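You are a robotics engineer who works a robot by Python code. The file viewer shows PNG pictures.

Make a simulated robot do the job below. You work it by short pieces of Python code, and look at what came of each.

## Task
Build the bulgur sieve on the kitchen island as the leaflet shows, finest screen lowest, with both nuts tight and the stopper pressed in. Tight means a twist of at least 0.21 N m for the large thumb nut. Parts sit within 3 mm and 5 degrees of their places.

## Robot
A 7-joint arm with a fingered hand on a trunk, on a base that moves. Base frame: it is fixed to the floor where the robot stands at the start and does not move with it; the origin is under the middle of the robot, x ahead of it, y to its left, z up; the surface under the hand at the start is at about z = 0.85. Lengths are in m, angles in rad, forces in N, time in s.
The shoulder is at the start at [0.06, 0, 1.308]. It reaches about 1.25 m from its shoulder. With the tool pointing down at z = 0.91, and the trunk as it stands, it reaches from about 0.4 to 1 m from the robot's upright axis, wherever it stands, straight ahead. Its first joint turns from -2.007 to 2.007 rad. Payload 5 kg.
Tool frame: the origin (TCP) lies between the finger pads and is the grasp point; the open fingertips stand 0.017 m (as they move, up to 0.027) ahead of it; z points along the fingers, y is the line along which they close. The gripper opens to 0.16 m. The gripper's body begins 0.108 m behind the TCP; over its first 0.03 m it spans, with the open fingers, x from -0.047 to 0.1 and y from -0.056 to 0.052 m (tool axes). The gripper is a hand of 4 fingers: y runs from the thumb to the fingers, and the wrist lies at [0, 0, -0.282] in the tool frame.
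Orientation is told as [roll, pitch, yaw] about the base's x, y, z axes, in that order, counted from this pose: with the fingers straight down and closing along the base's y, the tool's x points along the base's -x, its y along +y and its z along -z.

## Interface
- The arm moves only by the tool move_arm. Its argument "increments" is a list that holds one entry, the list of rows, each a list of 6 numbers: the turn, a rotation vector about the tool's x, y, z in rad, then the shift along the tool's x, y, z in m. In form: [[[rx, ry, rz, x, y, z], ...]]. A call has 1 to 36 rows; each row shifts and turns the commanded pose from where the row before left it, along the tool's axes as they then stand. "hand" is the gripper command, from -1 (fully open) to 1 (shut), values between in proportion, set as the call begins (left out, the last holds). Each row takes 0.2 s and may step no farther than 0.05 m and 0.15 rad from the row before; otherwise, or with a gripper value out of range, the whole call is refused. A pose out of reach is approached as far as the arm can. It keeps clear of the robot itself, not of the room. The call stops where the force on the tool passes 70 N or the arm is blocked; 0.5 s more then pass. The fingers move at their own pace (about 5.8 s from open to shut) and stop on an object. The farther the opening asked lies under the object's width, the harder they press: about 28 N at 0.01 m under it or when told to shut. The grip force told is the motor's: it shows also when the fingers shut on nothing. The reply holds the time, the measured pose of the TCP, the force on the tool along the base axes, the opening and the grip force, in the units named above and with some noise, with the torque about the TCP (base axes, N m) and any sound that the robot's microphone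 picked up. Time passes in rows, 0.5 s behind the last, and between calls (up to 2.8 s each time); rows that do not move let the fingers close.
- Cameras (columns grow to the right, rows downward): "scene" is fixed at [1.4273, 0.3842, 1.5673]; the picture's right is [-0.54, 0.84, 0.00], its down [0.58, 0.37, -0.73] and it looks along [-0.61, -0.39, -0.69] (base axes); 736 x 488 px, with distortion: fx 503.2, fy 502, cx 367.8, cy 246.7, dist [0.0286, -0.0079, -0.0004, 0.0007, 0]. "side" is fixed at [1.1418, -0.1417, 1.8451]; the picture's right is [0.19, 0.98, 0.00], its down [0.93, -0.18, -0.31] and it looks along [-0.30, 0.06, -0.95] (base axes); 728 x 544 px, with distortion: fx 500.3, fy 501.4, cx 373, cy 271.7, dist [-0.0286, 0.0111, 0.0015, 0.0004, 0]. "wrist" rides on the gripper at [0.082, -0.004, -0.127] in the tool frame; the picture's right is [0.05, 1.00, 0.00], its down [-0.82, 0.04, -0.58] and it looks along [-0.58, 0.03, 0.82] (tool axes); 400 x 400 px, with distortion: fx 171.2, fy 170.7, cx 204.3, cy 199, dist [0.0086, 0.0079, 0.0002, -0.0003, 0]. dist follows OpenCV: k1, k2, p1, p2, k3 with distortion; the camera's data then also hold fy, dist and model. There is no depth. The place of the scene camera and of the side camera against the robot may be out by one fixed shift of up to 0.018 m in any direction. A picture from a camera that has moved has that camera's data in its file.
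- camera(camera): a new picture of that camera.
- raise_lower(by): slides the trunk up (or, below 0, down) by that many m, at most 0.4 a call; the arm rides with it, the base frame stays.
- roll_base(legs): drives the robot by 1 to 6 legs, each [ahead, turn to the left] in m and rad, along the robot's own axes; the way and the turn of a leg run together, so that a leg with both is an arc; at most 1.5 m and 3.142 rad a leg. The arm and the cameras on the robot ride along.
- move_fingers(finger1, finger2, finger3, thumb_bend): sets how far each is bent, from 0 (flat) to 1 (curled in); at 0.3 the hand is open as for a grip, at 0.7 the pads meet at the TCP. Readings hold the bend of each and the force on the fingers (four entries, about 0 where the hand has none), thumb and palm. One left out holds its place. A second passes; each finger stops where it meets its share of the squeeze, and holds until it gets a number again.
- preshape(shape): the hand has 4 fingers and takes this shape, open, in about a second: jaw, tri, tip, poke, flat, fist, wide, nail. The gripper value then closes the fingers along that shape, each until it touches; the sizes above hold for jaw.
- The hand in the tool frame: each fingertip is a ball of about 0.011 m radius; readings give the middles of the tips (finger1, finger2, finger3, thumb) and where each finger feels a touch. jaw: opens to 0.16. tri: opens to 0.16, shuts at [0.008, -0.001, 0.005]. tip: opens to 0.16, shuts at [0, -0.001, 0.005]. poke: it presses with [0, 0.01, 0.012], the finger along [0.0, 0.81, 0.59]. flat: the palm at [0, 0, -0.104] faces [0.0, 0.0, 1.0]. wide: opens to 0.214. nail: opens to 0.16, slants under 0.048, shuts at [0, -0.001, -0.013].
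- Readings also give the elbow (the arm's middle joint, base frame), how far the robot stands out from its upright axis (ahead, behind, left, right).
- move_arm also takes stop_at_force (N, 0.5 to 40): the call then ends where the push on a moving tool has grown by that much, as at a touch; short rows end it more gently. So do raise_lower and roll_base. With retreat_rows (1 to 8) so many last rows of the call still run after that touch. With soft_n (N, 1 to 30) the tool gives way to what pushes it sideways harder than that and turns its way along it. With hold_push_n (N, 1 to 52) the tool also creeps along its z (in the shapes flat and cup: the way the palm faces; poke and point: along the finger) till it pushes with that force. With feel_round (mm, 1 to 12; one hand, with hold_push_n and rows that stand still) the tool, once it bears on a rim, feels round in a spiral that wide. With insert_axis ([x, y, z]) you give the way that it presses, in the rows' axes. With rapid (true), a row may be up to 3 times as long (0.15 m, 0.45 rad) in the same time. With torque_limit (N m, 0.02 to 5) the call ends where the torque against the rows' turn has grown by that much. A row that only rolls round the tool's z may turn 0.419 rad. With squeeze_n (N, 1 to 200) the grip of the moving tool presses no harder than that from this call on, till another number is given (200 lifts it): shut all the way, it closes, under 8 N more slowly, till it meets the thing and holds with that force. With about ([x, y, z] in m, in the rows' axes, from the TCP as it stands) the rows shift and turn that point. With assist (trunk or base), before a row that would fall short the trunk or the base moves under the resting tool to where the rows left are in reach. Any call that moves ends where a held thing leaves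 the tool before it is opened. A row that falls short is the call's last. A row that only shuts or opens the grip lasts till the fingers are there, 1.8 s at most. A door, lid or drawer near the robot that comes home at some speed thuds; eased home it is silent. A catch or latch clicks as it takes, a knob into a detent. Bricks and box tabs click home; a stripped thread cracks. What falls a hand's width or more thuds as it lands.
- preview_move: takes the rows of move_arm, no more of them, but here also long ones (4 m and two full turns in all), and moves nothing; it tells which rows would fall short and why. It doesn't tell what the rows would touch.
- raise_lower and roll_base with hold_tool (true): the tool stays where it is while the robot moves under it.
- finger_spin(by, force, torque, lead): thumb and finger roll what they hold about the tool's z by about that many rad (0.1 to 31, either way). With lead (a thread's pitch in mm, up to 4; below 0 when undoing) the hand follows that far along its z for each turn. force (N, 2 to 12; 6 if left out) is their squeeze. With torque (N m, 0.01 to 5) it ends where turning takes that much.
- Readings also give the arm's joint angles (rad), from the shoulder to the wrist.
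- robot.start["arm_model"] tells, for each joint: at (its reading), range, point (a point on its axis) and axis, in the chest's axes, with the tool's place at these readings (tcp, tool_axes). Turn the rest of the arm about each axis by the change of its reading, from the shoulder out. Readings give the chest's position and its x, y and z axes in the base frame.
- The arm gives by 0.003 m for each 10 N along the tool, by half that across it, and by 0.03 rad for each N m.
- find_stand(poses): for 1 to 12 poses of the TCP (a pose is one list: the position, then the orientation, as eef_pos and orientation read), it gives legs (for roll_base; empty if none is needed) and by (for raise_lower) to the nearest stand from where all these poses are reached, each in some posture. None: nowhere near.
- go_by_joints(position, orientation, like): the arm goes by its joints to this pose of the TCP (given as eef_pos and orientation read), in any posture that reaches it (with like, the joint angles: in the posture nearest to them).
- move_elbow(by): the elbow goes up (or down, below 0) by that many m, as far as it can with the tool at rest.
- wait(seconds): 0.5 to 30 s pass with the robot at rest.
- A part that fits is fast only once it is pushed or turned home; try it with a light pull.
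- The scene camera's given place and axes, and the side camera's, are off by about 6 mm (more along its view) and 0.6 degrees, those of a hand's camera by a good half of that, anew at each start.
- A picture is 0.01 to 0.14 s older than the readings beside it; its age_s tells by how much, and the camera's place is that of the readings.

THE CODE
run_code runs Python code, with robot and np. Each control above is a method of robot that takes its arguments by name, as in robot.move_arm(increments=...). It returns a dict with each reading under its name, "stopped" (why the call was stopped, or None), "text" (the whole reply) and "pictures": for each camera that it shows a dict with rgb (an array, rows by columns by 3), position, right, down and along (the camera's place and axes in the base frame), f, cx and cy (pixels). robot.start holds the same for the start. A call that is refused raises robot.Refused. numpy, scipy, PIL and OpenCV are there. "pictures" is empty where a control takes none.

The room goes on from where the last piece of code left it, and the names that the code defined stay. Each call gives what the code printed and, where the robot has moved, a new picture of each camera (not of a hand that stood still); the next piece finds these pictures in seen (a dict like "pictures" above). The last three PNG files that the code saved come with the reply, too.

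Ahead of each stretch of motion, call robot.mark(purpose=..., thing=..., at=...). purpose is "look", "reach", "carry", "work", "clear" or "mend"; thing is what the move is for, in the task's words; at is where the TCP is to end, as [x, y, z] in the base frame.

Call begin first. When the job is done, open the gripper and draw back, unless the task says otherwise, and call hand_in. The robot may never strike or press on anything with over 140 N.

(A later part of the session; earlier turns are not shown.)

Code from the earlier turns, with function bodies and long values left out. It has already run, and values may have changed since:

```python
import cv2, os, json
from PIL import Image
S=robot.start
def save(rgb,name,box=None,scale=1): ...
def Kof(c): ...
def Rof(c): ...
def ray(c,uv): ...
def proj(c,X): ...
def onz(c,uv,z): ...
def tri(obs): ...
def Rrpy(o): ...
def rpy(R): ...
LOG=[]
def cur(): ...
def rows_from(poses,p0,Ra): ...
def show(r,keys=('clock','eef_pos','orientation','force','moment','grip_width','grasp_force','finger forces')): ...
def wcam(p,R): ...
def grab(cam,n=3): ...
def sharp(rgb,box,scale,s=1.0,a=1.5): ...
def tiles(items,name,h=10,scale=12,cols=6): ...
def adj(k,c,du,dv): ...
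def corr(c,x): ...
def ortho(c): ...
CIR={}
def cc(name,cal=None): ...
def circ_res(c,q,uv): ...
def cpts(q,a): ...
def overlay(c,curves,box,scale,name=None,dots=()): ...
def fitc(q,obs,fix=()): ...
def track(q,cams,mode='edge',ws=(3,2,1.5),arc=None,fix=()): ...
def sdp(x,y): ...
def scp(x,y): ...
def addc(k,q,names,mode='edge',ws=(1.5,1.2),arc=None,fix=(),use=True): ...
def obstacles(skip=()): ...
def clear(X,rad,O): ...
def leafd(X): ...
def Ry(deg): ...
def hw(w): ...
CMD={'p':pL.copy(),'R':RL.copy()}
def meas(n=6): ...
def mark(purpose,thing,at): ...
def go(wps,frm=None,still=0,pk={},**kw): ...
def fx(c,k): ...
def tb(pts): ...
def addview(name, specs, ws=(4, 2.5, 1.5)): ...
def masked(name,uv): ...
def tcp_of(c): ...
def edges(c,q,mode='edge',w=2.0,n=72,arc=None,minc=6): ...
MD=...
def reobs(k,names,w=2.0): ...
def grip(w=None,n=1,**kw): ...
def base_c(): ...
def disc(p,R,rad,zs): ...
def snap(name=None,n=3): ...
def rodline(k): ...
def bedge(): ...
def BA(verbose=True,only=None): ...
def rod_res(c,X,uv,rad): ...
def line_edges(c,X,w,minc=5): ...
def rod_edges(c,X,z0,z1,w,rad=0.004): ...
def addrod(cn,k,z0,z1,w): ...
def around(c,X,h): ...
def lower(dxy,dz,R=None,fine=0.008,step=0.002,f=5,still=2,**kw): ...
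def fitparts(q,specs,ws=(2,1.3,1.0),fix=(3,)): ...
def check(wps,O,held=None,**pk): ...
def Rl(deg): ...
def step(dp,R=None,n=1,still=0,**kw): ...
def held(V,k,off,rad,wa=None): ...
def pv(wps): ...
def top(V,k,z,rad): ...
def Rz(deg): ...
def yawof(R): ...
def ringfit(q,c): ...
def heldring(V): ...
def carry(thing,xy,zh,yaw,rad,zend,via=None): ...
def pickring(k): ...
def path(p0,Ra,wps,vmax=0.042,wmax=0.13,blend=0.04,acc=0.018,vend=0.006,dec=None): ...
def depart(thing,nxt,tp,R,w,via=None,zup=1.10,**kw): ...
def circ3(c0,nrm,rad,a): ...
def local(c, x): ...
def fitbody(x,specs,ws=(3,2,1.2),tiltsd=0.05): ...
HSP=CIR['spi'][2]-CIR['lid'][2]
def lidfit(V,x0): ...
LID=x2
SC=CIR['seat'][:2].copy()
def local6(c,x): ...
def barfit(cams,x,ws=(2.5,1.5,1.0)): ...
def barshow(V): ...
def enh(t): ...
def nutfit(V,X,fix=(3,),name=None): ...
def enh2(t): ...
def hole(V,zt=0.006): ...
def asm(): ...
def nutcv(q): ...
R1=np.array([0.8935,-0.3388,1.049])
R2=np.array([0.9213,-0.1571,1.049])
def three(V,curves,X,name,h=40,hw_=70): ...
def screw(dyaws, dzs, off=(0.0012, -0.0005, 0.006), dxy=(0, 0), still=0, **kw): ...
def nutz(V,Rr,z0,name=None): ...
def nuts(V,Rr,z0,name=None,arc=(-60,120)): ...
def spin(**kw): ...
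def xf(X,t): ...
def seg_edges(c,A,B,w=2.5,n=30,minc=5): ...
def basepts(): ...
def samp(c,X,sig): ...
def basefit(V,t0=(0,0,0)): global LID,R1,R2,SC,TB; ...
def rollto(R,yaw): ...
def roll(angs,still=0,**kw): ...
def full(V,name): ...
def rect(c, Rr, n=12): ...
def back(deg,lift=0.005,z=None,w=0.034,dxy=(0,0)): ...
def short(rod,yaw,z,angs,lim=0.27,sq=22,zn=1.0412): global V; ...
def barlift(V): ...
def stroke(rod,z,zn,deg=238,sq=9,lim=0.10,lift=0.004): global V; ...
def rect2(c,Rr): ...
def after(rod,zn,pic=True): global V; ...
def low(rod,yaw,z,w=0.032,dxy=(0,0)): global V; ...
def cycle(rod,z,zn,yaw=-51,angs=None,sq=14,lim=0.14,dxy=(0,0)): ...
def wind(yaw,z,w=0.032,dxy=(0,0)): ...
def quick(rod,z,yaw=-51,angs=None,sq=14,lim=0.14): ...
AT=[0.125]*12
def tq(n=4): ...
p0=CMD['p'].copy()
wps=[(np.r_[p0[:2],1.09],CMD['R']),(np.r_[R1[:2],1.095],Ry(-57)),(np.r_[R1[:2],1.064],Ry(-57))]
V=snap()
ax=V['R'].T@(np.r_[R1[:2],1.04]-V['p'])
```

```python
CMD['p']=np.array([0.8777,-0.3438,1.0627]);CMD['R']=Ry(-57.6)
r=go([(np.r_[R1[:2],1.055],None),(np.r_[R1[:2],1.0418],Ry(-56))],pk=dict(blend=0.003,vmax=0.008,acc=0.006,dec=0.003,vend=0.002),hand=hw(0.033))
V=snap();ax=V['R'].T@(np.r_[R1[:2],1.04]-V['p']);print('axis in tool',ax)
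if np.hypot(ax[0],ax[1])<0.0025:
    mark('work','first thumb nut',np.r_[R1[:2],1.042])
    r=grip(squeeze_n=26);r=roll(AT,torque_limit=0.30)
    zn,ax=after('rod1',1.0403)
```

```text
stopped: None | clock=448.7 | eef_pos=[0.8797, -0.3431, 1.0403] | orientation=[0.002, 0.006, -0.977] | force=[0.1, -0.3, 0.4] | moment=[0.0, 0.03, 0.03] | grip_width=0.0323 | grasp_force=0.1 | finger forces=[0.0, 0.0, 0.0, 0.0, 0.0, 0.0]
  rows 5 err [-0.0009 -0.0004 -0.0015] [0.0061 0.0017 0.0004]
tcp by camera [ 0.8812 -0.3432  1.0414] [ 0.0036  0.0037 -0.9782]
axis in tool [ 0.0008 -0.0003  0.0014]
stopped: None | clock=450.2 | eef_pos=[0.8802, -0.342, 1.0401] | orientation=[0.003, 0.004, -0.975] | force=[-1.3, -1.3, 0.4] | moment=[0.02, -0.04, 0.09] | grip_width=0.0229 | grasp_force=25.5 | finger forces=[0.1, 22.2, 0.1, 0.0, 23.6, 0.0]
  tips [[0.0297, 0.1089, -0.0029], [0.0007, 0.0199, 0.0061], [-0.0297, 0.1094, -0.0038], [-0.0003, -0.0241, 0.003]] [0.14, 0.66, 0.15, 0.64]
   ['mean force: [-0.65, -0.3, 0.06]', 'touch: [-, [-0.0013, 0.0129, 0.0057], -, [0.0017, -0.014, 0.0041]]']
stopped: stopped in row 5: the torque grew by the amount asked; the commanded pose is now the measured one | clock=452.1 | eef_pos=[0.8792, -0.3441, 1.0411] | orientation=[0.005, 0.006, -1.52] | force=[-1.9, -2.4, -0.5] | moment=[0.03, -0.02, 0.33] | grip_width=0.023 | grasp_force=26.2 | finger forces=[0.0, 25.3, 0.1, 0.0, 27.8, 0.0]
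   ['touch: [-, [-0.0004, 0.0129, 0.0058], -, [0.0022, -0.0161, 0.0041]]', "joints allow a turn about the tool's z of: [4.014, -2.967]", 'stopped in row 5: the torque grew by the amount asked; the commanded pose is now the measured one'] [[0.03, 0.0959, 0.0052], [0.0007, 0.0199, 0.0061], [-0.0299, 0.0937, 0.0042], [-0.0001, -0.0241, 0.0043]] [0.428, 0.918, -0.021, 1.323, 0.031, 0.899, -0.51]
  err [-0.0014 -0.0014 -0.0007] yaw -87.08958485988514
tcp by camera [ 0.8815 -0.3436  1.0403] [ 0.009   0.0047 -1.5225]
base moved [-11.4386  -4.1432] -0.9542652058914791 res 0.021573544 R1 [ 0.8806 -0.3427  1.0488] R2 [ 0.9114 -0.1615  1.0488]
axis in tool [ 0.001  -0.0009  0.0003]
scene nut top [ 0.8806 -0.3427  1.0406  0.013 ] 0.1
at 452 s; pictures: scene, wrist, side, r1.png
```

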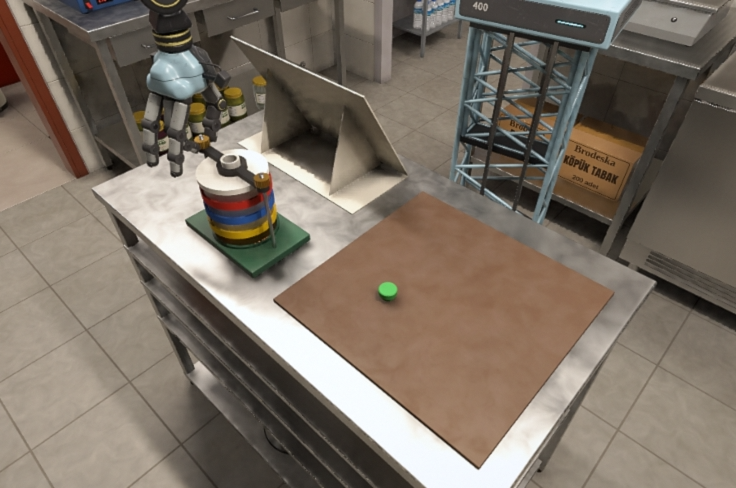

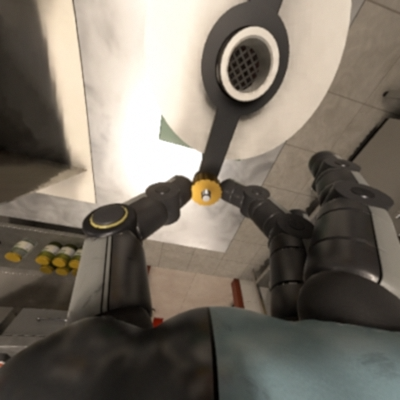

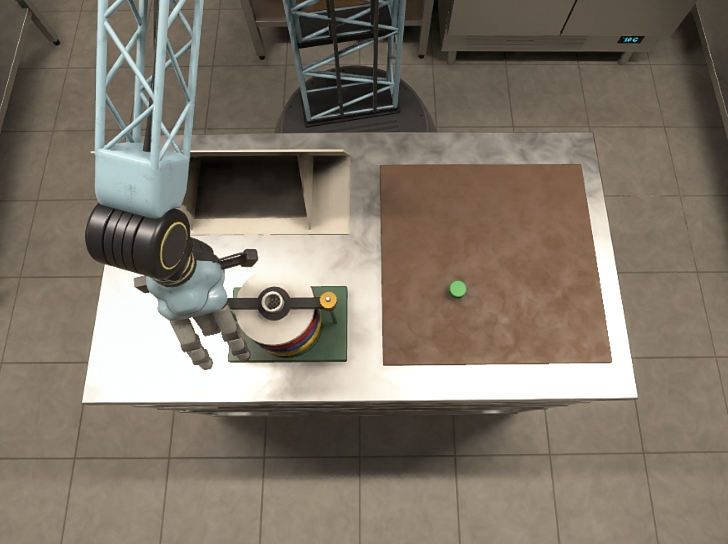

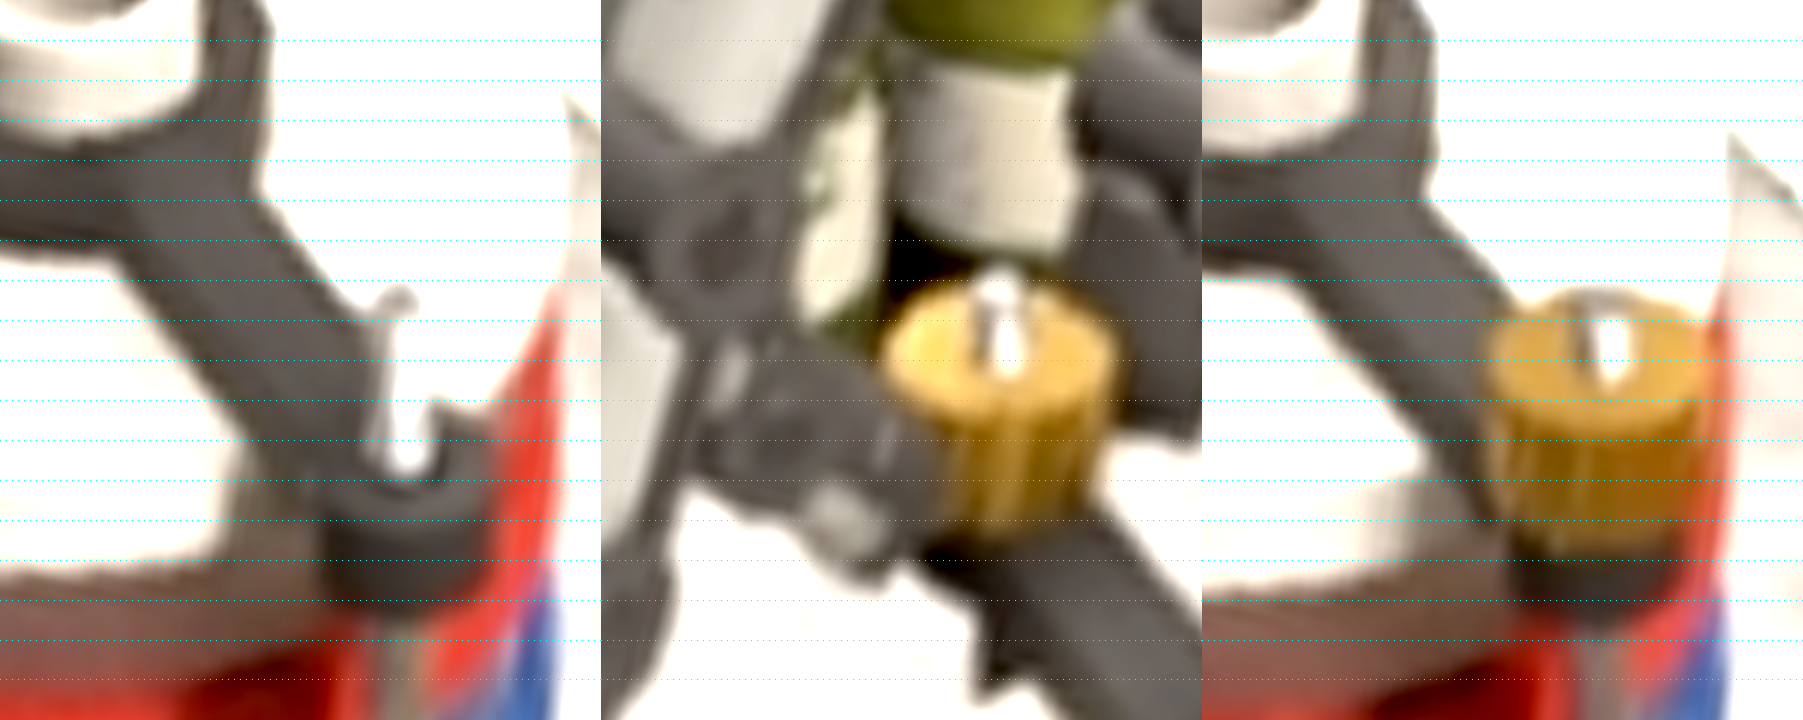

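```python
Vd=V;t0=tq(2)
r=roll([0.025]*6,torque_limit=float(np.clip(0.46-t0,0.08,0.2)));tq(3)
V=snap()
Image.fromarray(np.hstack([overlay(X['w'],[],around(X['w'],R1,30),14) for X in (Vd,V)])).save('n20.png')
```

```text
moment z [0.34, 0.35] mean [ 0.005 -0.06   0.345  0.65  -1.9   -0.2  ]
stopped: None | clock=454.6 | eef_pos=[0.88, -0.3467, 1.0409] | orientation=[0.006, 0.007, -1.672] | force=[-0.8, -5.5, 0.0] | moment=[-0.03, -0.06, 0.16] | grip_width=0.0226 | grasp_force=25.4 | finger forces=[0.1, 22.5, 0.0, 0.0, 24.9, 0.0]
   ['touch: [-, [0.0021, 0.013, 0.0068], -, [0.0014, -0.0148, 0.0036]]', "joints allow a turn about the tool's z of: [3.84, -3.142]"] [[0.03, 0.0959, 0.0052], [0.0007, 0.0199, 0.0061], [-0.0299, 0.0937, 0.0042], [-0.0004, -0.0231, 0.0029]] [0.41, 0.916, -0.056, 1.328, 0.065, 0.894, -0.382]
  err [-0.0006 -0.004  -0.0009] yaw -95.79854334587363
moment z [0.14, 0.15, 0.18] mean [-0.04   -0.0467  0.1567 -0.6667 -6.     -0.0667]
tcp by camera [ 0.8784 -0.3444  1.041 ] [ 0.0081  0.0048 -1.6717]
at 456 s; pictures: scene, wrist, side, n20.png
```

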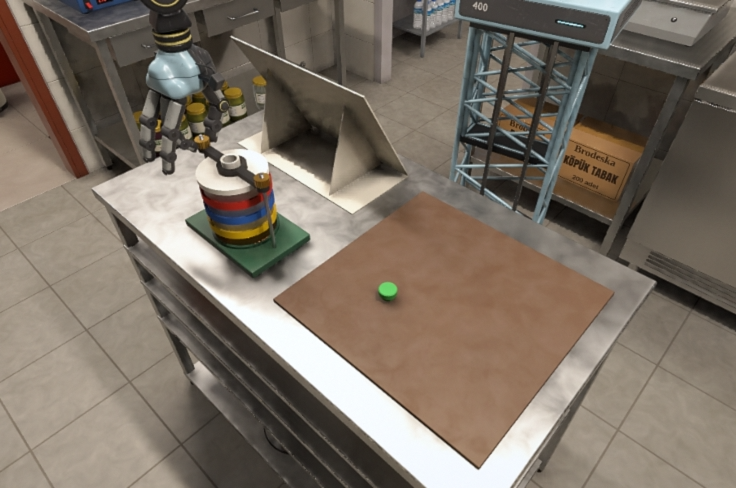

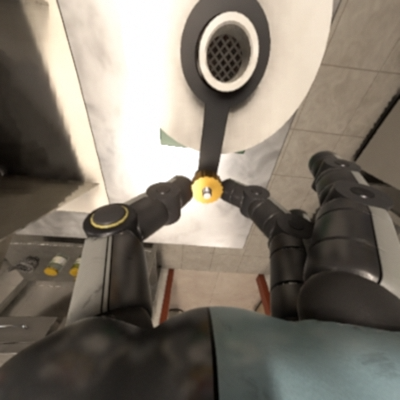

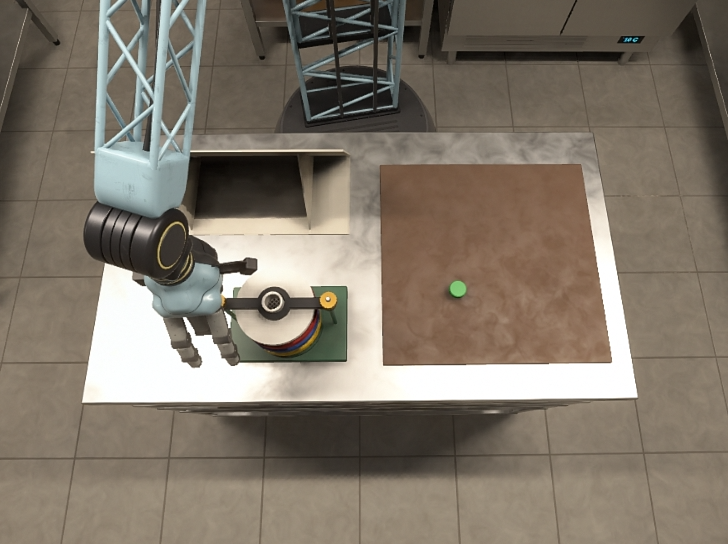

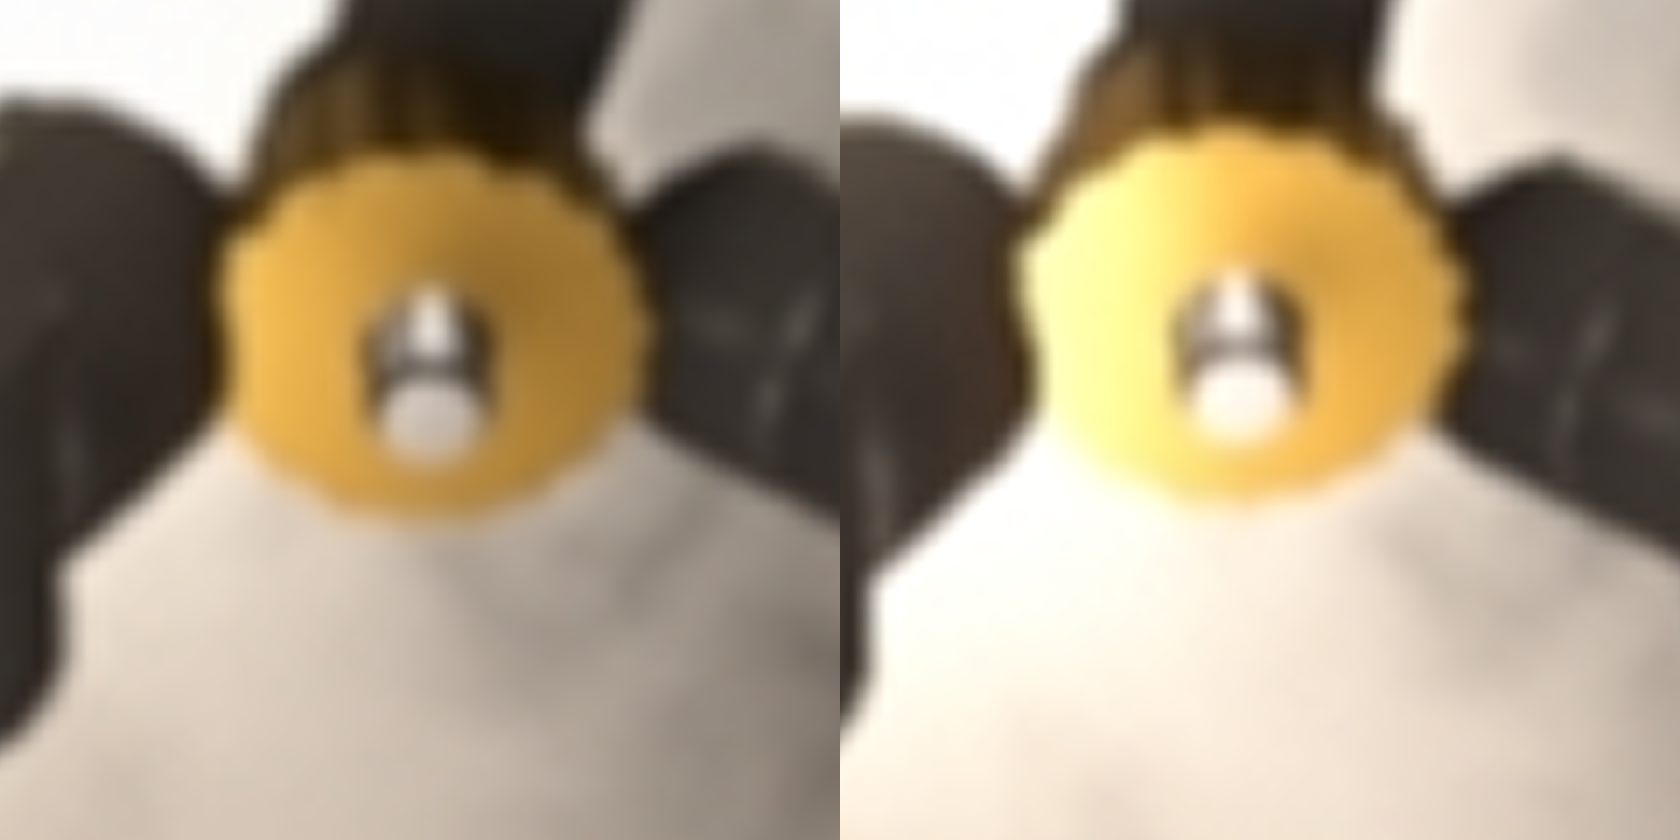

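```python
print(S);print(r['text'])
print(set(l.split(':')[0] for x in LOG for l in x['text'].split('\n')))
V=snap(n=6)
def flank(c,Rr,z=(1.029,1.037),rad=.0135):
    a0=np.arctan2(*(c['position'][:2]-Rr[:2])[::-1]);a=a0+np.radians(np.arange(-80,80,.25));zz=np.linspace(z[1],z[0],40)
    X=np.array([[Rr[0]+rad*np.cos(t),Rr[1]+rad*np.sin(t),h] for h in zz for t in a]);p=proj(c,X).astype(np.float32)
    im=cv2.remap(np.ascontiguousarray(c['rgb']),p[:,0].reshape(40,-1),p[:,1].reshape(40,-1),cv2.INTER_CUBIC).astype(float)
    return np.repeat(np.clip(im*1.7,0,255).astype(np.uint8),3,0)
Image.fromarray(np.vstack([flank(X['s'],R1) for X in (Vd,V)])).resize((1280,480)).save('n21.png')
```

```text
xt': 'clock: 0.0\neef_pos: [0.6862, 0.269, 1.1824]\norientation: [0.001, -0.001, -0.001]\nforce: [1.2, 1.0, 1.0]\nmoment: [-0.02, -0.07, -0.01]\ngrip_width: 0.16\ngrasp_force: 0.0\nshape: jaw\nbend: [0.3, 0.3, 0.3, 0.3]\nfinger forces: [0.0, 0.1, 0.0, 0.1, 0.0, 0.0]\nfingertips: [[0.0295, 0.0897, 0.0066], [-0.0002, 0.0907, 0.0065], [-0.0302, 0.089, 0.0066], [0.0002, -0.092, 0.0041]]\njoint angles: [-0.3, 0.539, 0.143, 1.702, -0.094, 0.908, -1.091]\nelbow: [0.3377, 0.0917, 1.7141]\ntrunk travel left (down, up): [-0.663, 0.327]\nrobot x, y, heading: [0.004, 0.0021, -0.001]\nstands out: [0.753, 0.31, 0.371, 0.35]\nchest position: [-0.0003, -0.0008, 1.3082]\nchest axes: [[1.0, 0.0, -0.0001], [0.0, 1.0, -0.0002], [0.0001, 0.0002, 1.0]]', 'clock': 0.0, 'eef_pos': [0.6862, 0.269, 1.1824], 'orientation': [0.001, -0.001, -0.001], 'force': [1.2, 1.0, 1.0], 'moment': [-0.02, -0.07, -0.01], 'grip_width': 0.16, 'grasp_force': 0.0, 'shape': 'jaw', 'bend': [0.3, 0.3, 0.3, 0.3], 'finger forces': [0.0, 0.1, 0.0, 0.1, 0.0, 0.0], 'fingertips': [[0.0295, 0.0897, 0.0066], [-0.0002, 0.0907, 0.0065], [-0.0302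, 0.089, 0.0066], [0.0002, -0.092, 0.0041]], 'joint angles': [-0.3, 0.539, 0.143, 1.702, -0.094, 0.908, -1.091], 'elbow': [0.3377, 0.0917, 1.7141], 'trunk travel left (down, up)': [-0.663, 0.327], 'robot x, y, heading': [0.004, 0.0021, -0.001], 'stands out': [0.753, 0.31, 0.371, 0.35], 'chest position': [-0.0003, -0.0008, 1.3082], 'chest axes': [[1.0, 0.0, -0.0001], [0.0, 1.0, -0.0002], [0.0001, 0.0002, 1.0]], 'pictures': {'scene': {'position': array([1.4273, 0.3842, 1.5673]), 'right': array([-0.5439,  0.8391,  0.    ]), 'down': array([ 0.5775,  0.3743, -0.7255]), 'along': array([-0.6088, -0.3946, -0.6882]), 'f': 503.2, 'cx': 367.8, 'cy': 246.7, 'fy': 502.0, 'dist': array([ 0.0286, -0.0079, -0.0004,  0.0007,  0.    ]), 'model': 'radial', 'age_s': 0.082, 'rgb': array([[[103,  49,  30],
        [103,  49,  30],
        [102,  49,  30],
        ...,
        [141, 131, 117],
        [159, 149, 134],
        [168, 156, 142]],

       [[102,  47,  29],
        [102,  48,  30],
        [101,  48,  29],
        ...,
        [148, 139, 125],
        [157, 148, 134],
        [163, 154, 140]],

       [[101,  46,  27],
        [102,  47,  29],
        [103,  49,  30],
        ...,
        [149, 141, 127],
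        [154, 146, 132],
        [159, 150, 136]],

       ...,

       [[154, 142, 128],
        [154, 143, 127],
        [155, 144, 128],
        ...,
        [154, 143, 128],
        [150, 140, 125],
        [149, 139, 123]],

       [[151, 140, 125],
        [152, 142, 126],
        [153, 143, 127],
        ...,
        [154, 143, 129],
        [153, 142, 127],
        [150, 140, 124]],

       [[152, 141, 127],
        [152, 142, 127],
        [153, 143, 127],
        ...,
        [156, 145, 130],
        [155, 143, 129],
        [153, 142, 128]]], shape=(488, 736, 3), dtype=uint8)}, 'wrist': {'position': array([0.6042, 0.2651, 1.3087]), 'right': array([-0.051 ,  0.9987, -0.0007]), 'down': array([0.8155, 0.042 , 0.5772]), 'along': array([ 0.5765,  0.0289, -0.8166]), 'f': 171.2, 'cx': 204.3, 'cy': 199.0, 'fy': 170.7, 'dist': array([ 0.0086,  0.0079,  0.0002, -0.0003,  0.    ]), 'model': 'radial', 'age_s': 0.082, 'rgb': array([[[255, 255, 254],
        [255, 255, 255],
        [255, 255, 255],
        ...,
        [120, 107,  94],
        [119, 106,  93],
        [118, 105,  92]],

       [[253, 254, 254],
        [254, 254, 255],
        [255, 254, 255],
        ...,
        [119, 107,  93],
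        [118, 105,  92],
        [118, 105,  92]],

       [[253, 254, 254],
        [254, 254, 255],
        [254, 254, 255],
        ...,
        [117, 105,  91],
        [118, 105,  92],
        [117, 104,  91]],

       ...,

       [[ 42,  38,  35],
        [ 40,  38,  34],
        [ 42,  39,  36],
        ...,
        [ 58,  63,  60],
        [ 58,  63,  60],
        [ 58,  63,  60]],

       [[ 42,  38,  35],
        [ 42,  39,  36],
        [ 41,  38,  35],
        ...,
        [ 57,  62,  59],
        [ 57,  63,  59],
        [ 58,  62,  59]],

       [[ 43,  38,  36],
        [ 42,  38,  36],
        [ 41,  38,  35],
        ...,
        [ 57,  62,  59],
        [ 57,  62,  59],
        [ 57,  61,  58]]], shape=(400, 400, 3), dtype=uint8)}, 'side': {'position': array([ 1.1418, -0.1417,  1.8451]), 'right': array([0.1917, 0.9815, 0.    ]), 'down': array([ 0.9337, -0.1823, -0.3081]), 'along': array([-0.3024,  0.059 , -0.9514]), 'f': 500.3, 'cx': 373.0, 'cy': 271.7, 'fy': 501.4, 'dist': array([-0.0286,  0.0111,  0.0015,  0.0004,  0.    ]), 'model': 'radial', 'age_s': 0.07, 'rgb': array([[[ 80,  74,  62],
        [ 78,  72,  60],
        [ 79,  72,  60],
        ...,
        [ 67,  61,  53],
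        [ 68,  61,  53],
        [ 67,  59,  51]],

       [[ 80,  73,  61],
        [ 78,  72,  60],
        [ 79,  72,  61],
        ...,
        [ 66,  60,  52],
        [ 65,  58,  50],
        [ 68,  59,  52]],

       [[ 80,  72,  62],
        [ 79,  72,  61],
        [ 79,  72,  61],
        ...,
        [ 66,  60,  51],
        [ 66,  59,  51],
        [ 67,  59,  51]],

       ...,

       [[128, 117, 100],
        [128, 116, 100],
        [130, 117, 102],
        ...,
        [117, 106,  91],
        [116, 104,  90],
        [115, 102,  89]],

       [[129, 118, 101],
        [129, 118, 101],
        [131, 119, 103],
        ...,
        [116, 105,  90],
        [115, 104,  89],
        [116, 104,  90]],

       [[129, 119, 102],
        [131, 120, 103],
        [131, 119, 103],
        ...,
        [118, 106,  92],
        [115, 104,  90],
        [113, 102,  88]]], shape=(544, 728, 3), dtype=uint8)}}, 'arm_model': {'at': [-0.29985, 0.53983, 0.14259, 1.701, -0.09338, 0.90722, -1.09066], 'range': [[-1.95477, 1.95477], [-0.31416, 2.70526], [-2.56563, 2.56563], [0.03491, 2.56563], [-2.86234, 2.86234], [-2.00713, 2.00713], [-3.00197, 3.00197]], 'point': [[0.0599, -0.0002, -0.0999], [0.0599, -0.0002, 0.0001], [0.1334, 0.0225, 0.1285], [0.3382, 0.0922, 0.4063], [0.4667, 0.1545, 0.3494], [0.6857, 0.2685, 0.1565], [0.6857, 0.2685, 0.0865]], 'axis': [[0.0001, 0.0002, -1.0], [-0.2954, 0.9554, 0.0001], [0.491, 0.1517, 0.8578], [-0.409, 0.9096, 0.0732], [0.699, 0.3638, -0.6157], [-0.4619, 0.8869, -0.0003], [0.0004, -0.0001, -1.0]], 'slides': [False, False, False, False, False, False, False], 'tcp': [0.6858, 0.2685, -0.1252], 'tool_axes': [[-1.0, 0.0, -0.0004], [0.0, 1.0, -0.0001], [0.0004, -0.0001, -1.0]]}}
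clock: 454.6
eef_pos: [0.88, -0.3467, 1.0409]
orientation: [0.006, 0.007, -1.672]
force: [-0.8, -5.5, 0.0]
moment: [-0.03, -0.06, 0.16]
grip_width: 0.0226
grasp_force: 25.4
shape: tip
bend: [0.27, 0.66, 0.28, 0.64]
finger forces: [0.1, 22.5, 0.0, 0.0, 24.9, 0.0]
fingertips: [[0.03, 0.0959, 0.0052], [0.0007, 0.0199, 0.0061], [-0.0299, 0.0937, 0.0042], [-0.0004, -0.0231, 0.0029]]
touch: [-, [0.0021, 0.013, 0.0068], -, [0.0014, -0.0148, 0.0036]]
joint angles: [0.41, 0.916, -0.056, 1.328, 0.065, 0.894, -0.382]
elbow: [0.5298, -0.1704, 1.5755]
joints allow a turn about the tool's z of: [3.84, -3.142]
trunk travel left (down, up): [-0.662, 0.328]
robot x, y, heading: [0.0854, 0.0011, 0.001]
stands out: [0.906, 0.31, 0.35, 0.41]
chest position: [0.0842, -0.0005, 1.3072]
chest axes: [[1.0, -0.0006, -0.0002], [0.0006, 1.0, 0.0005], [0.0002, -0.0005, 1.0]]
{'stopped in row 6', 'joint angles', 'clock', 'fingertips', 'stopped in row 4', 'stopped in row 5', 'bend', 'stopped in row 15', 'stopped', 'robot x, y, heading', 'stopped in row 8', 'finger forces', 'grasp_force', 'eef_pos', 'touch', 'stopped in row 7', 'force', 'mean force', 'orientation', 'fingers rolled', 'stopped in row 19', 'stopped in row 14', "joints allow a turn about the tool's z of", 'elbow', 'grip_width', 'stands out', 'stopped in row 12', 'strokes', 'trunk travel left (down, up)', 'moment', 'chest position', 'chest axes', 'shape', 'stopped in row 10', 'stopped in row 9'}
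tcp by camera [ 0.8784 -0.3444  1.041 ] [ 0.0081  0.0048 -1.6717]
at 456 s; pictures: n21.png
```

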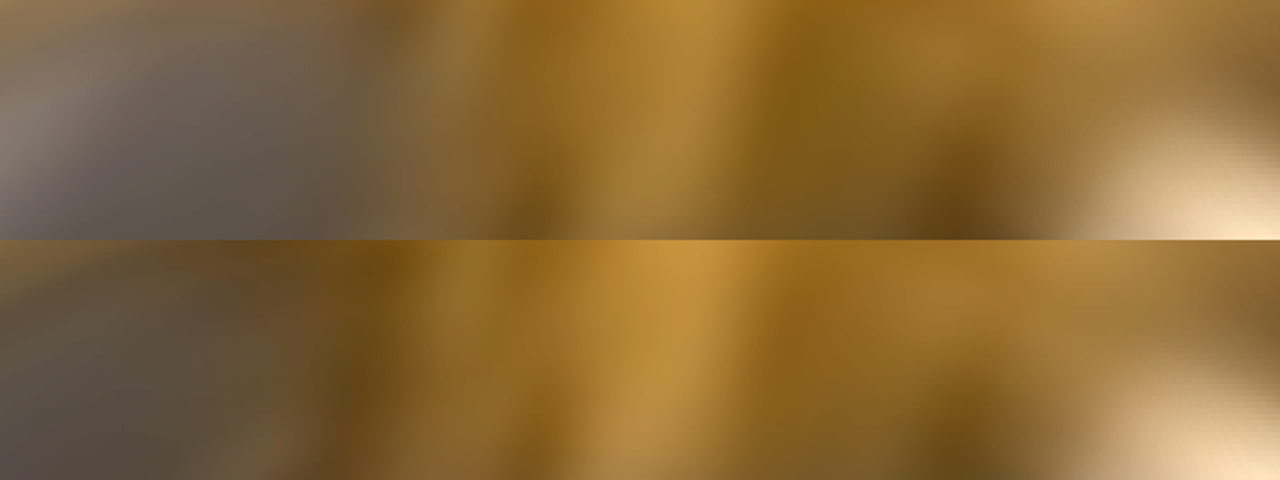

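View /workdir/runs/start0/n21.png

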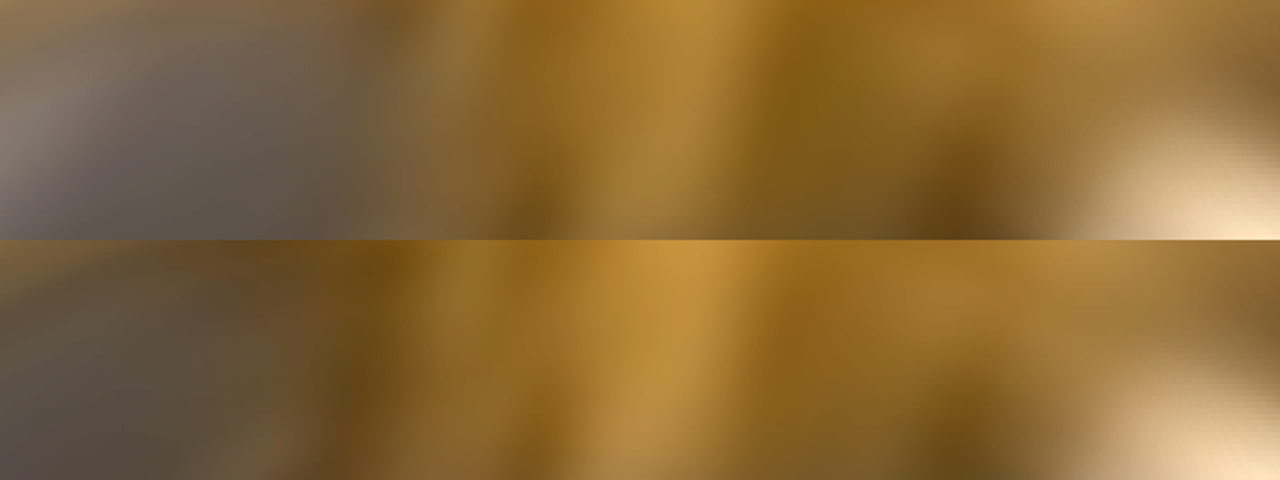

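```python
qs,e,o=fitparts(CIR['stopc'],[(V['s'],MD['stopc'],(60,300)),(V['d'],MD['stopc'],(60,300))],fix=());print(qs,e,CIR['stopc'])
mark('clear','first thumb nut',np.r_[R1[:2],1.095]);r=grip(0.036)
CMD['p']=np.array([0.8805,-0.3435,1.041]);CMD['R']=Rrpy([0.005,0.005,-1.672]);p0=CMD['p'].copy()
Rg=Ry(-100);SP=qs[:2].copy();tp=np.r_[SP+0.001*Rg[:2,1],0.905]
wps=[(np.r_[p0[:2],1.10],CMD['R']),([0.89,-0.08,1.105],Rg),(tp+[0,0,0.06],Rg),(tp,Rg)]
pk=dict(blend=0.04,vmax=0.042,acc=0.014,dec=0.008,vend=0.004)
for p,R_ in path(p0,CMD['R'],wps,**pk): print(p)
mark('reach','stopper',np.r_[tp[:2],0.881])
r=go(wps,pk=pk,hand=hw(0.048))
V=snap();basefit(V,TB)
qw,e,o=fitparts(qs,[(V['w'],(-.5,1,-.5),(80,280))],fix=(2,),ws=(4,2,1));print(qw,e,'in tool',V['R'].T@(qw[:3]-V['p']))
three(V,[qs,qs-[0,0,.007,0],np.r_[qs[:2],.858,.0125]],qs[:3],'s1.png',h=25,hw_=40);full(V,'n19.png')
```

```text
[0.8901 0.0905 0.8789 0.0163] 0.1 [0.8901 0.0904 0.8781 0.016 ]
stopped: None | clock=458.5 | eef_pos=[0.8787, -0.3466, 1.0404] | orientation=[0.009, 0.004, -1.669] | force=[0.6, 0.0, -0.1] | moment=[-0.04, -0.01, -0.04] | grip_width=0.0383 | grasp_force=0.1 | finger forces=[0.0, 0.0, 0.1, 0.0, 0.1, 0.0]
  tips [[0.0308, 0.1195, -0.0093], [0.0001, 0.0286, 0.0055], [-0.0296, 0.123, -0.0134], [0.0001, -0.0316, 0.0037]] [0.05, 0.61, 0.02, 0.6]
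   ['mean force: [0.05, -0.13, 0.3]']
[ 0.8805 -0.3435  1.055 ]
[ 0.8805 -0.3422  1.0817]
[ 0.8814 -0.3184  1.1003]
[ 0.8829 -0.2767  1.1013]
[ 0.8844 -0.2348  1.1021]
[ 0.8859 -0.1929  1.1029]
[ 0.8874 -0.151   1.1037]
[ 0.8889 -0.1092  1.104 ]
[ 0.8899 -0.0711  1.0938]
[ 0.8903 -0.0377  1.0702]
[ 0.8905 -0.0052  1.0436]
[0.8907 0.0272 1.0169]
[0.8909 0.0596 0.9903]
[0.891  0.083  0.9654]
[0.8911 0.0901 0.9408]
[0.8911 0.0904 0.921 ]
[0.8911 0.0904 0.909 ]
[0.8911 0.0904 0.905 ]
stopped: None | clock=462.6 | eef_pos=[0.8922, 0.0911, 0.9056] | orientation=[0.001, -0.001, -1.749] | force=[-0.1, 0.3, 0.3] | moment=[-0.03, 0.0, 0.03] | grip_width=0.0489 | grasp_force=0.1 | finger forces=[0.0, 0.1, 0.0, 0.0, 0.0, 0.0]
  rows 18 err [0.0011 0.0007 0.0006] [-0.0012 -0.0008 -0.0037]
tcp by camera [0.8926 0.0905 0.9047] [ 0.0027 -0.0026 -1.7499]
base moved [-11.708   -4.0721] -0.967047755563445 res 0.07017493 R1 [ 0.8803 -0.3426  1.0488] R2 [ 0.9111 -0.1614  1.0488]
[0.8901 0.0903 0.8789 0.0168] 0.09 in tool [-0.0005 -0.0025  0.0258]
at 463 s; pictures: scene, wrist, side
```

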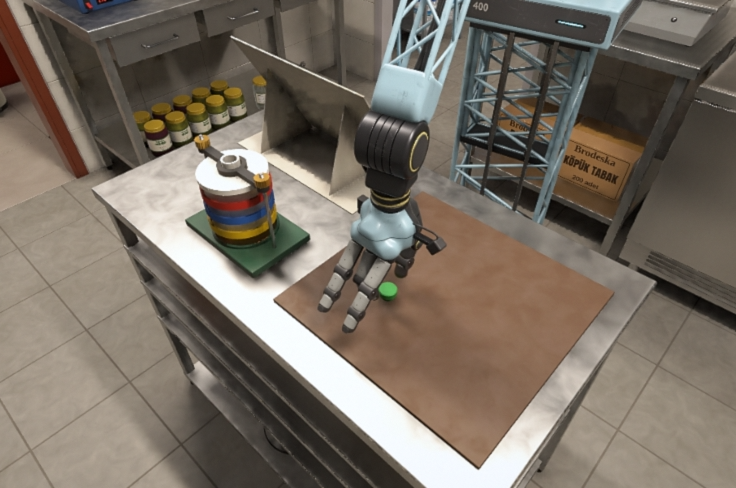

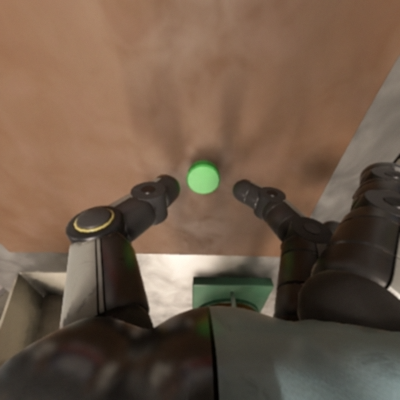

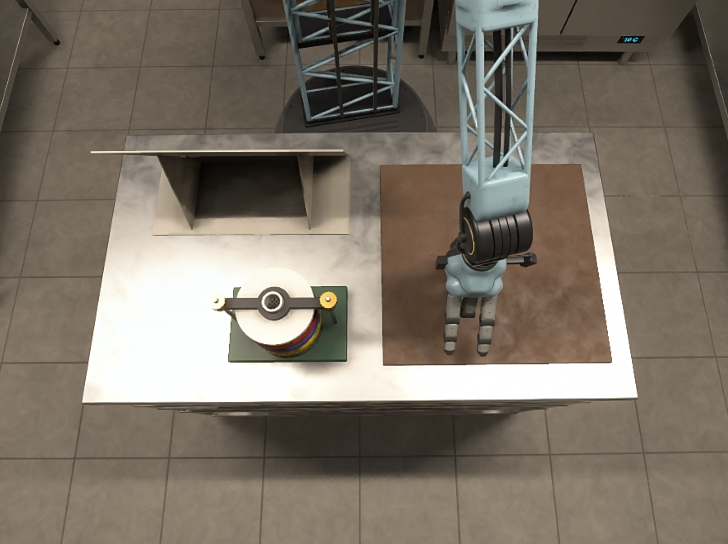

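View /workdir/runs/start0/s1.png

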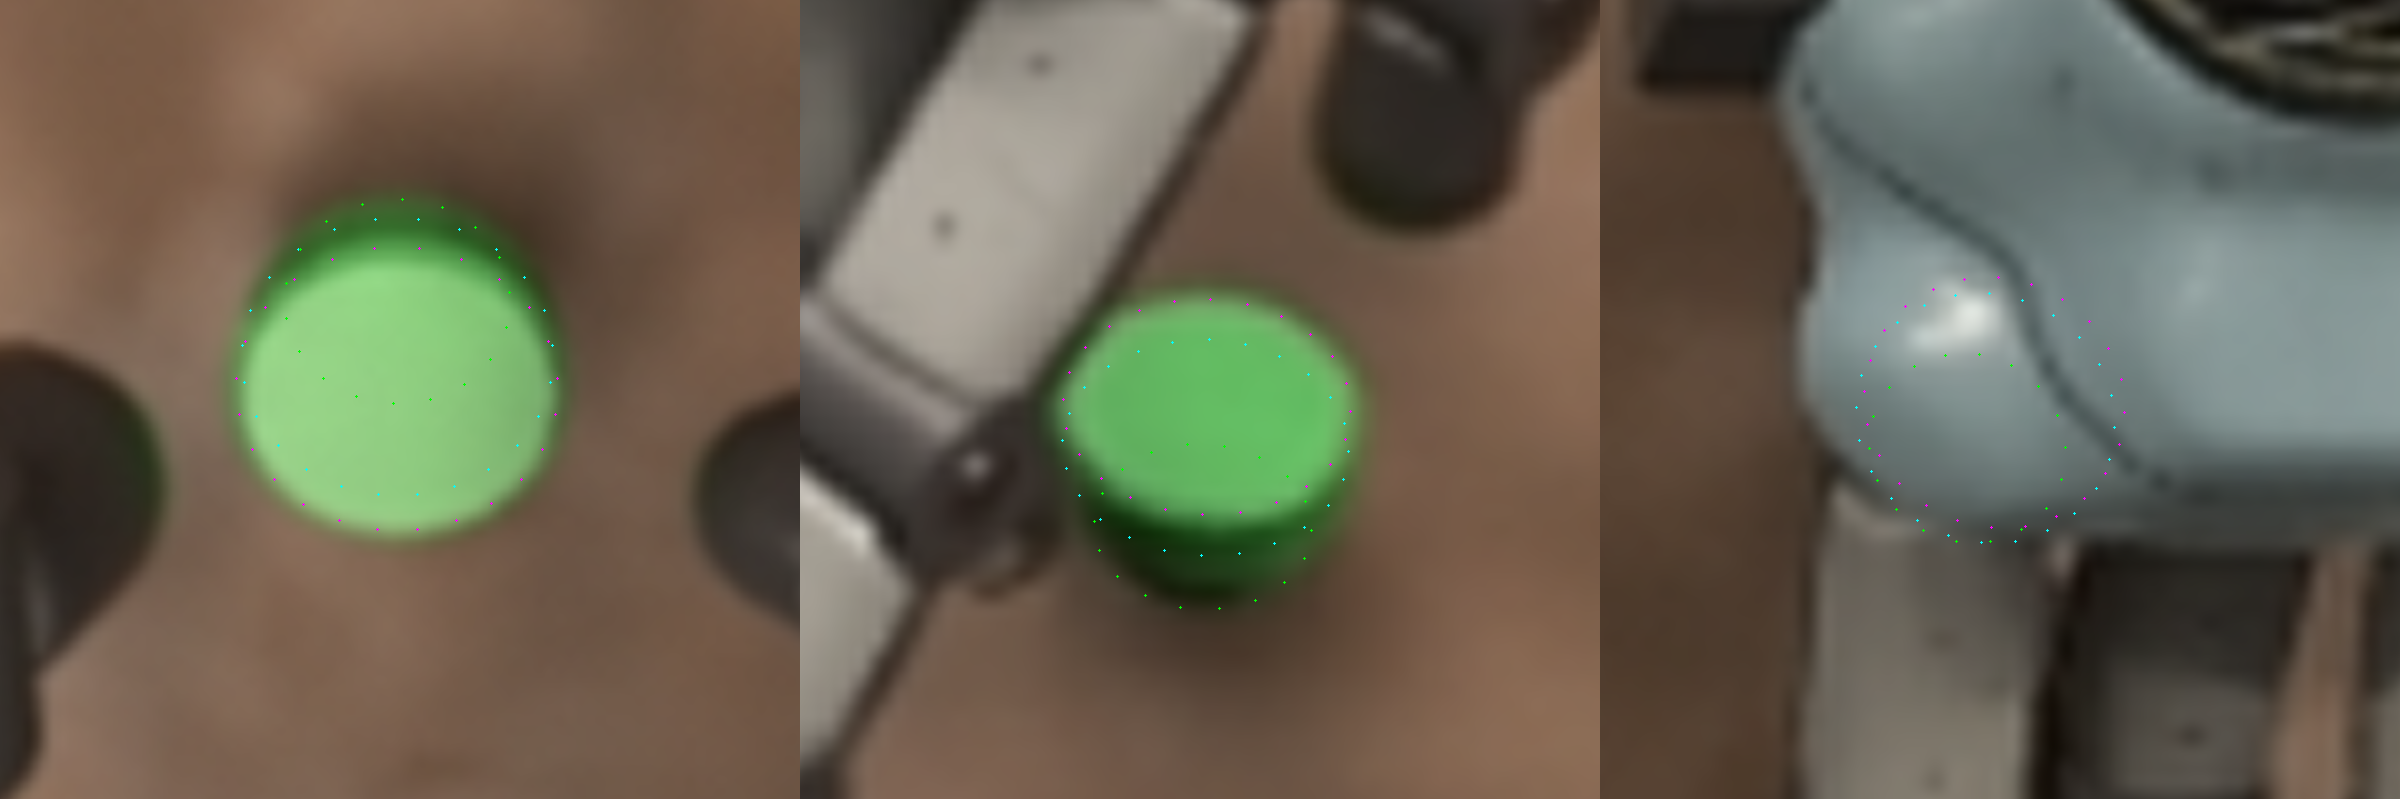

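View /workdir/runs/start0/n19.png

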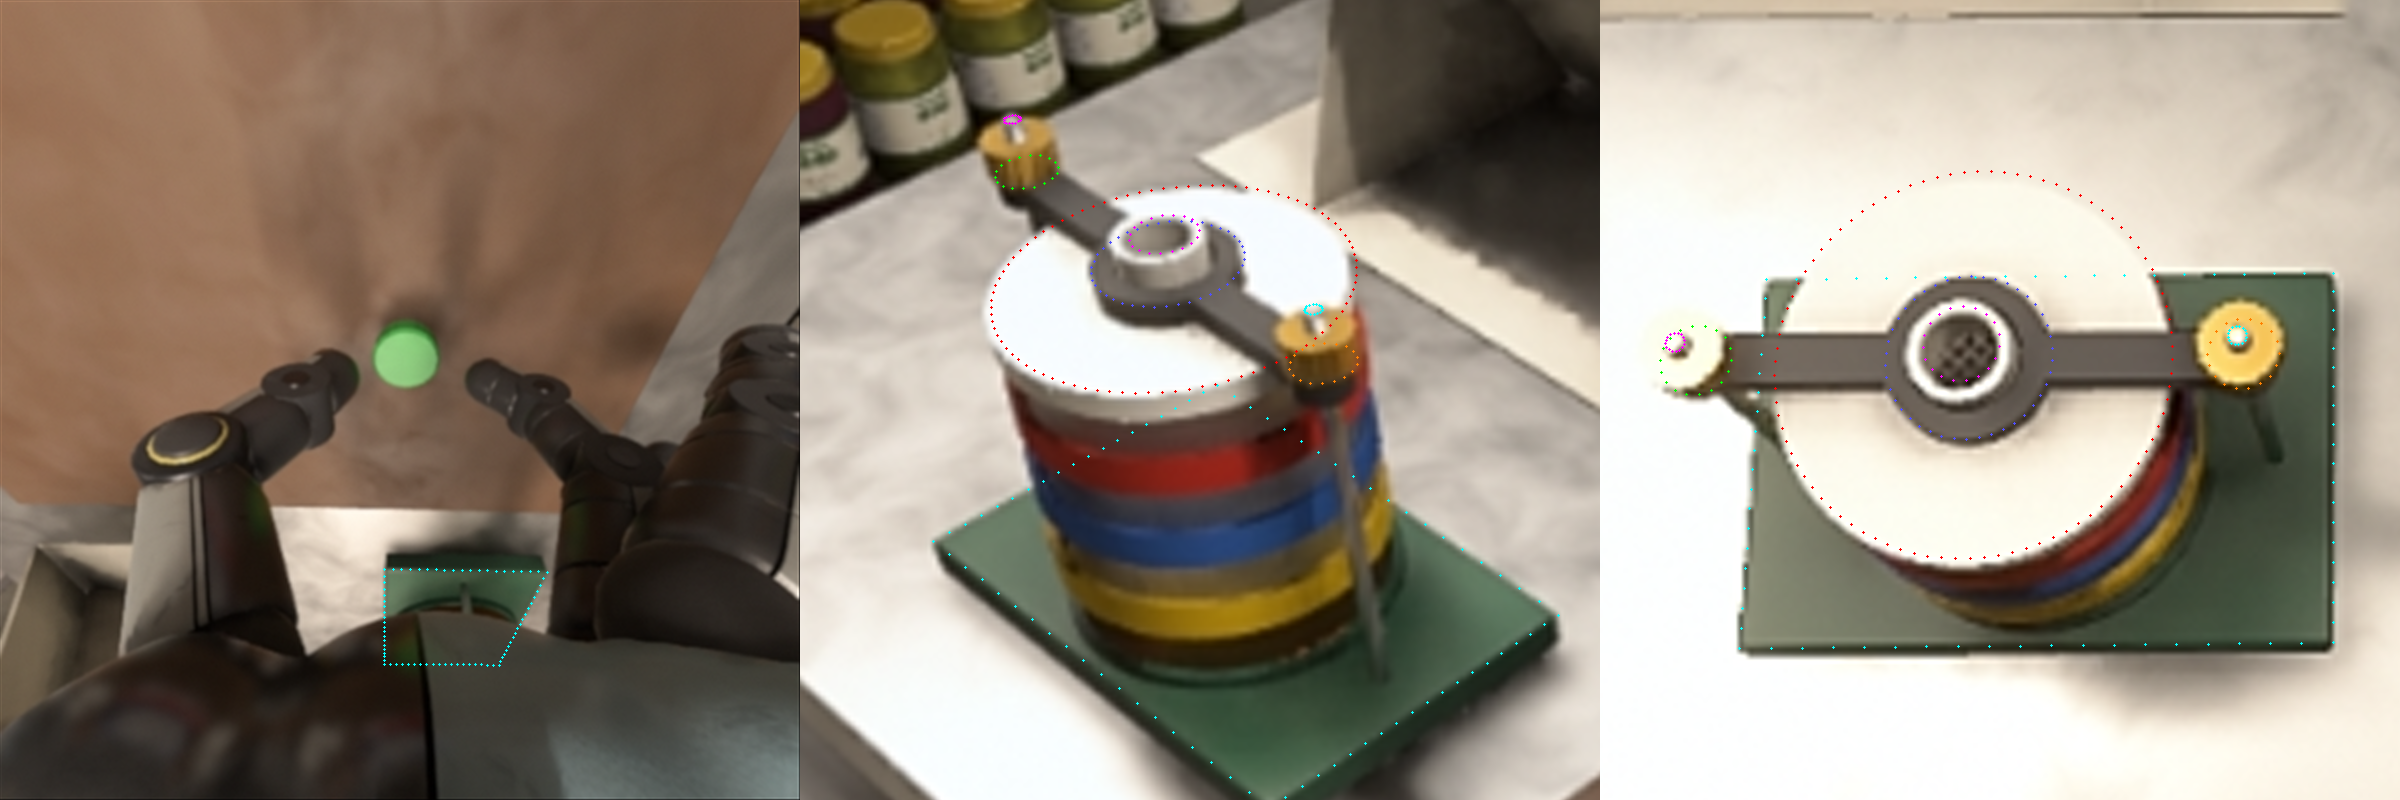

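```python
SPO,e,o=fitparts(np.r_[LID[:2],LID[2]+HSP,.0127],[(V['s'],MD['spi'],None),(V['d'],MD['spi'],None)],ws=(2,1.3,1),fix=());print('spout',SPO,e,SPO[:2]-SC)
for X in (Vd,):
    q2,e,o=fitparts(SPO,[(X['w'],MD['spi'],None),(X['s'],MD['spi'],None),(X['d'],MD['spi'],None)],fix=());print(q2,e)
Ve=V
d=V['R']@[-0.0005,-0.0015,0]
r=go([(CMD['p']+np.r_[d[:2],-0.01],None),(CMD['p']+np.r_[d[:2],-0.0252],None)],pk=dict(blend=0.004,vmax=0.008,acc=0.006,dec=0.003,vend=0.002),hand=hw(0.042))
r=grip(squeeze_n=12)
V=snap()
qw,e,o=fitparts(qs,[(V['w'],(-.5,1,-.5),(115,245))],fix=(2,3),ws=(4,2,1));print(qw,e,'in tool',V['R'].T@(qw[:3]-V['p']))
three(V,[qw,qw-[0,0,.012,0],np.r_[qw[:2],.858,.0125]],qs[:3],'s1.png',h=25,hw_=40)
```

```text
spout [ 0.8966 -0.2534  1.0371  0.0129] 0.1 [ 0.0009 -0.0013]
[ 0.8979 -0.2528  1.0384  0.0127] 0.2
stopped: None | clock=464.0 | eef_pos=[0.8915, 0.0902, 0.881] | orientation=[0.001, 0.001, -1.749] | force=[0.5, 0.2, -0.7] | moment=[0.0, 0.04, 0.02] | grip_width=0.0414 | grasp_force=0.0 | finger forces=[0.1, 0.0, 0.0, 0.0, 0.1, 0.0]
  rows 5 err [0.002  0.     0.0012] [ 0.0008 -0.0012 -0.0037]
stopped: None | clock=465.6 | eef_pos=[0.8914, 0.0902, 0.8809] | orientation=[0.001, 0.001, -1.749] | force=[-0.1, 0.7, -0.2] | moment=[-0.02, 0.0, 0.04] | grip_width=0.0294 | grasp_force=12.0 | finger forces=[0.0, 10.2, 0.0, 0.0, 10.3, 0.0]
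  tips [[0.0301, 0.109, -0.0031], [-0.0006, 0.0243, 0.006], [-0.0297, 0.1072, -0.0014], [0.0002, -0.0258, 0.0044]] [0.15, 0.63, 0.16, 0.63]
   ['mean force: [0.07, 0.02, 0.11]', 'touch: [-, [0.0003, 0.0169, 0.0072], -, [-0.0018, -0.0162, 0.0046]]']
tcp by camera [0.892  0.0915 0.8803] [ 0.0017 -0.0008 -1.7507]
[0.8927 0.0896 0.8789 0.0163] 0.09 in tool [-0.0017  0.001   0.0014]
at 466 s; pictures: scene, wrist, side
```

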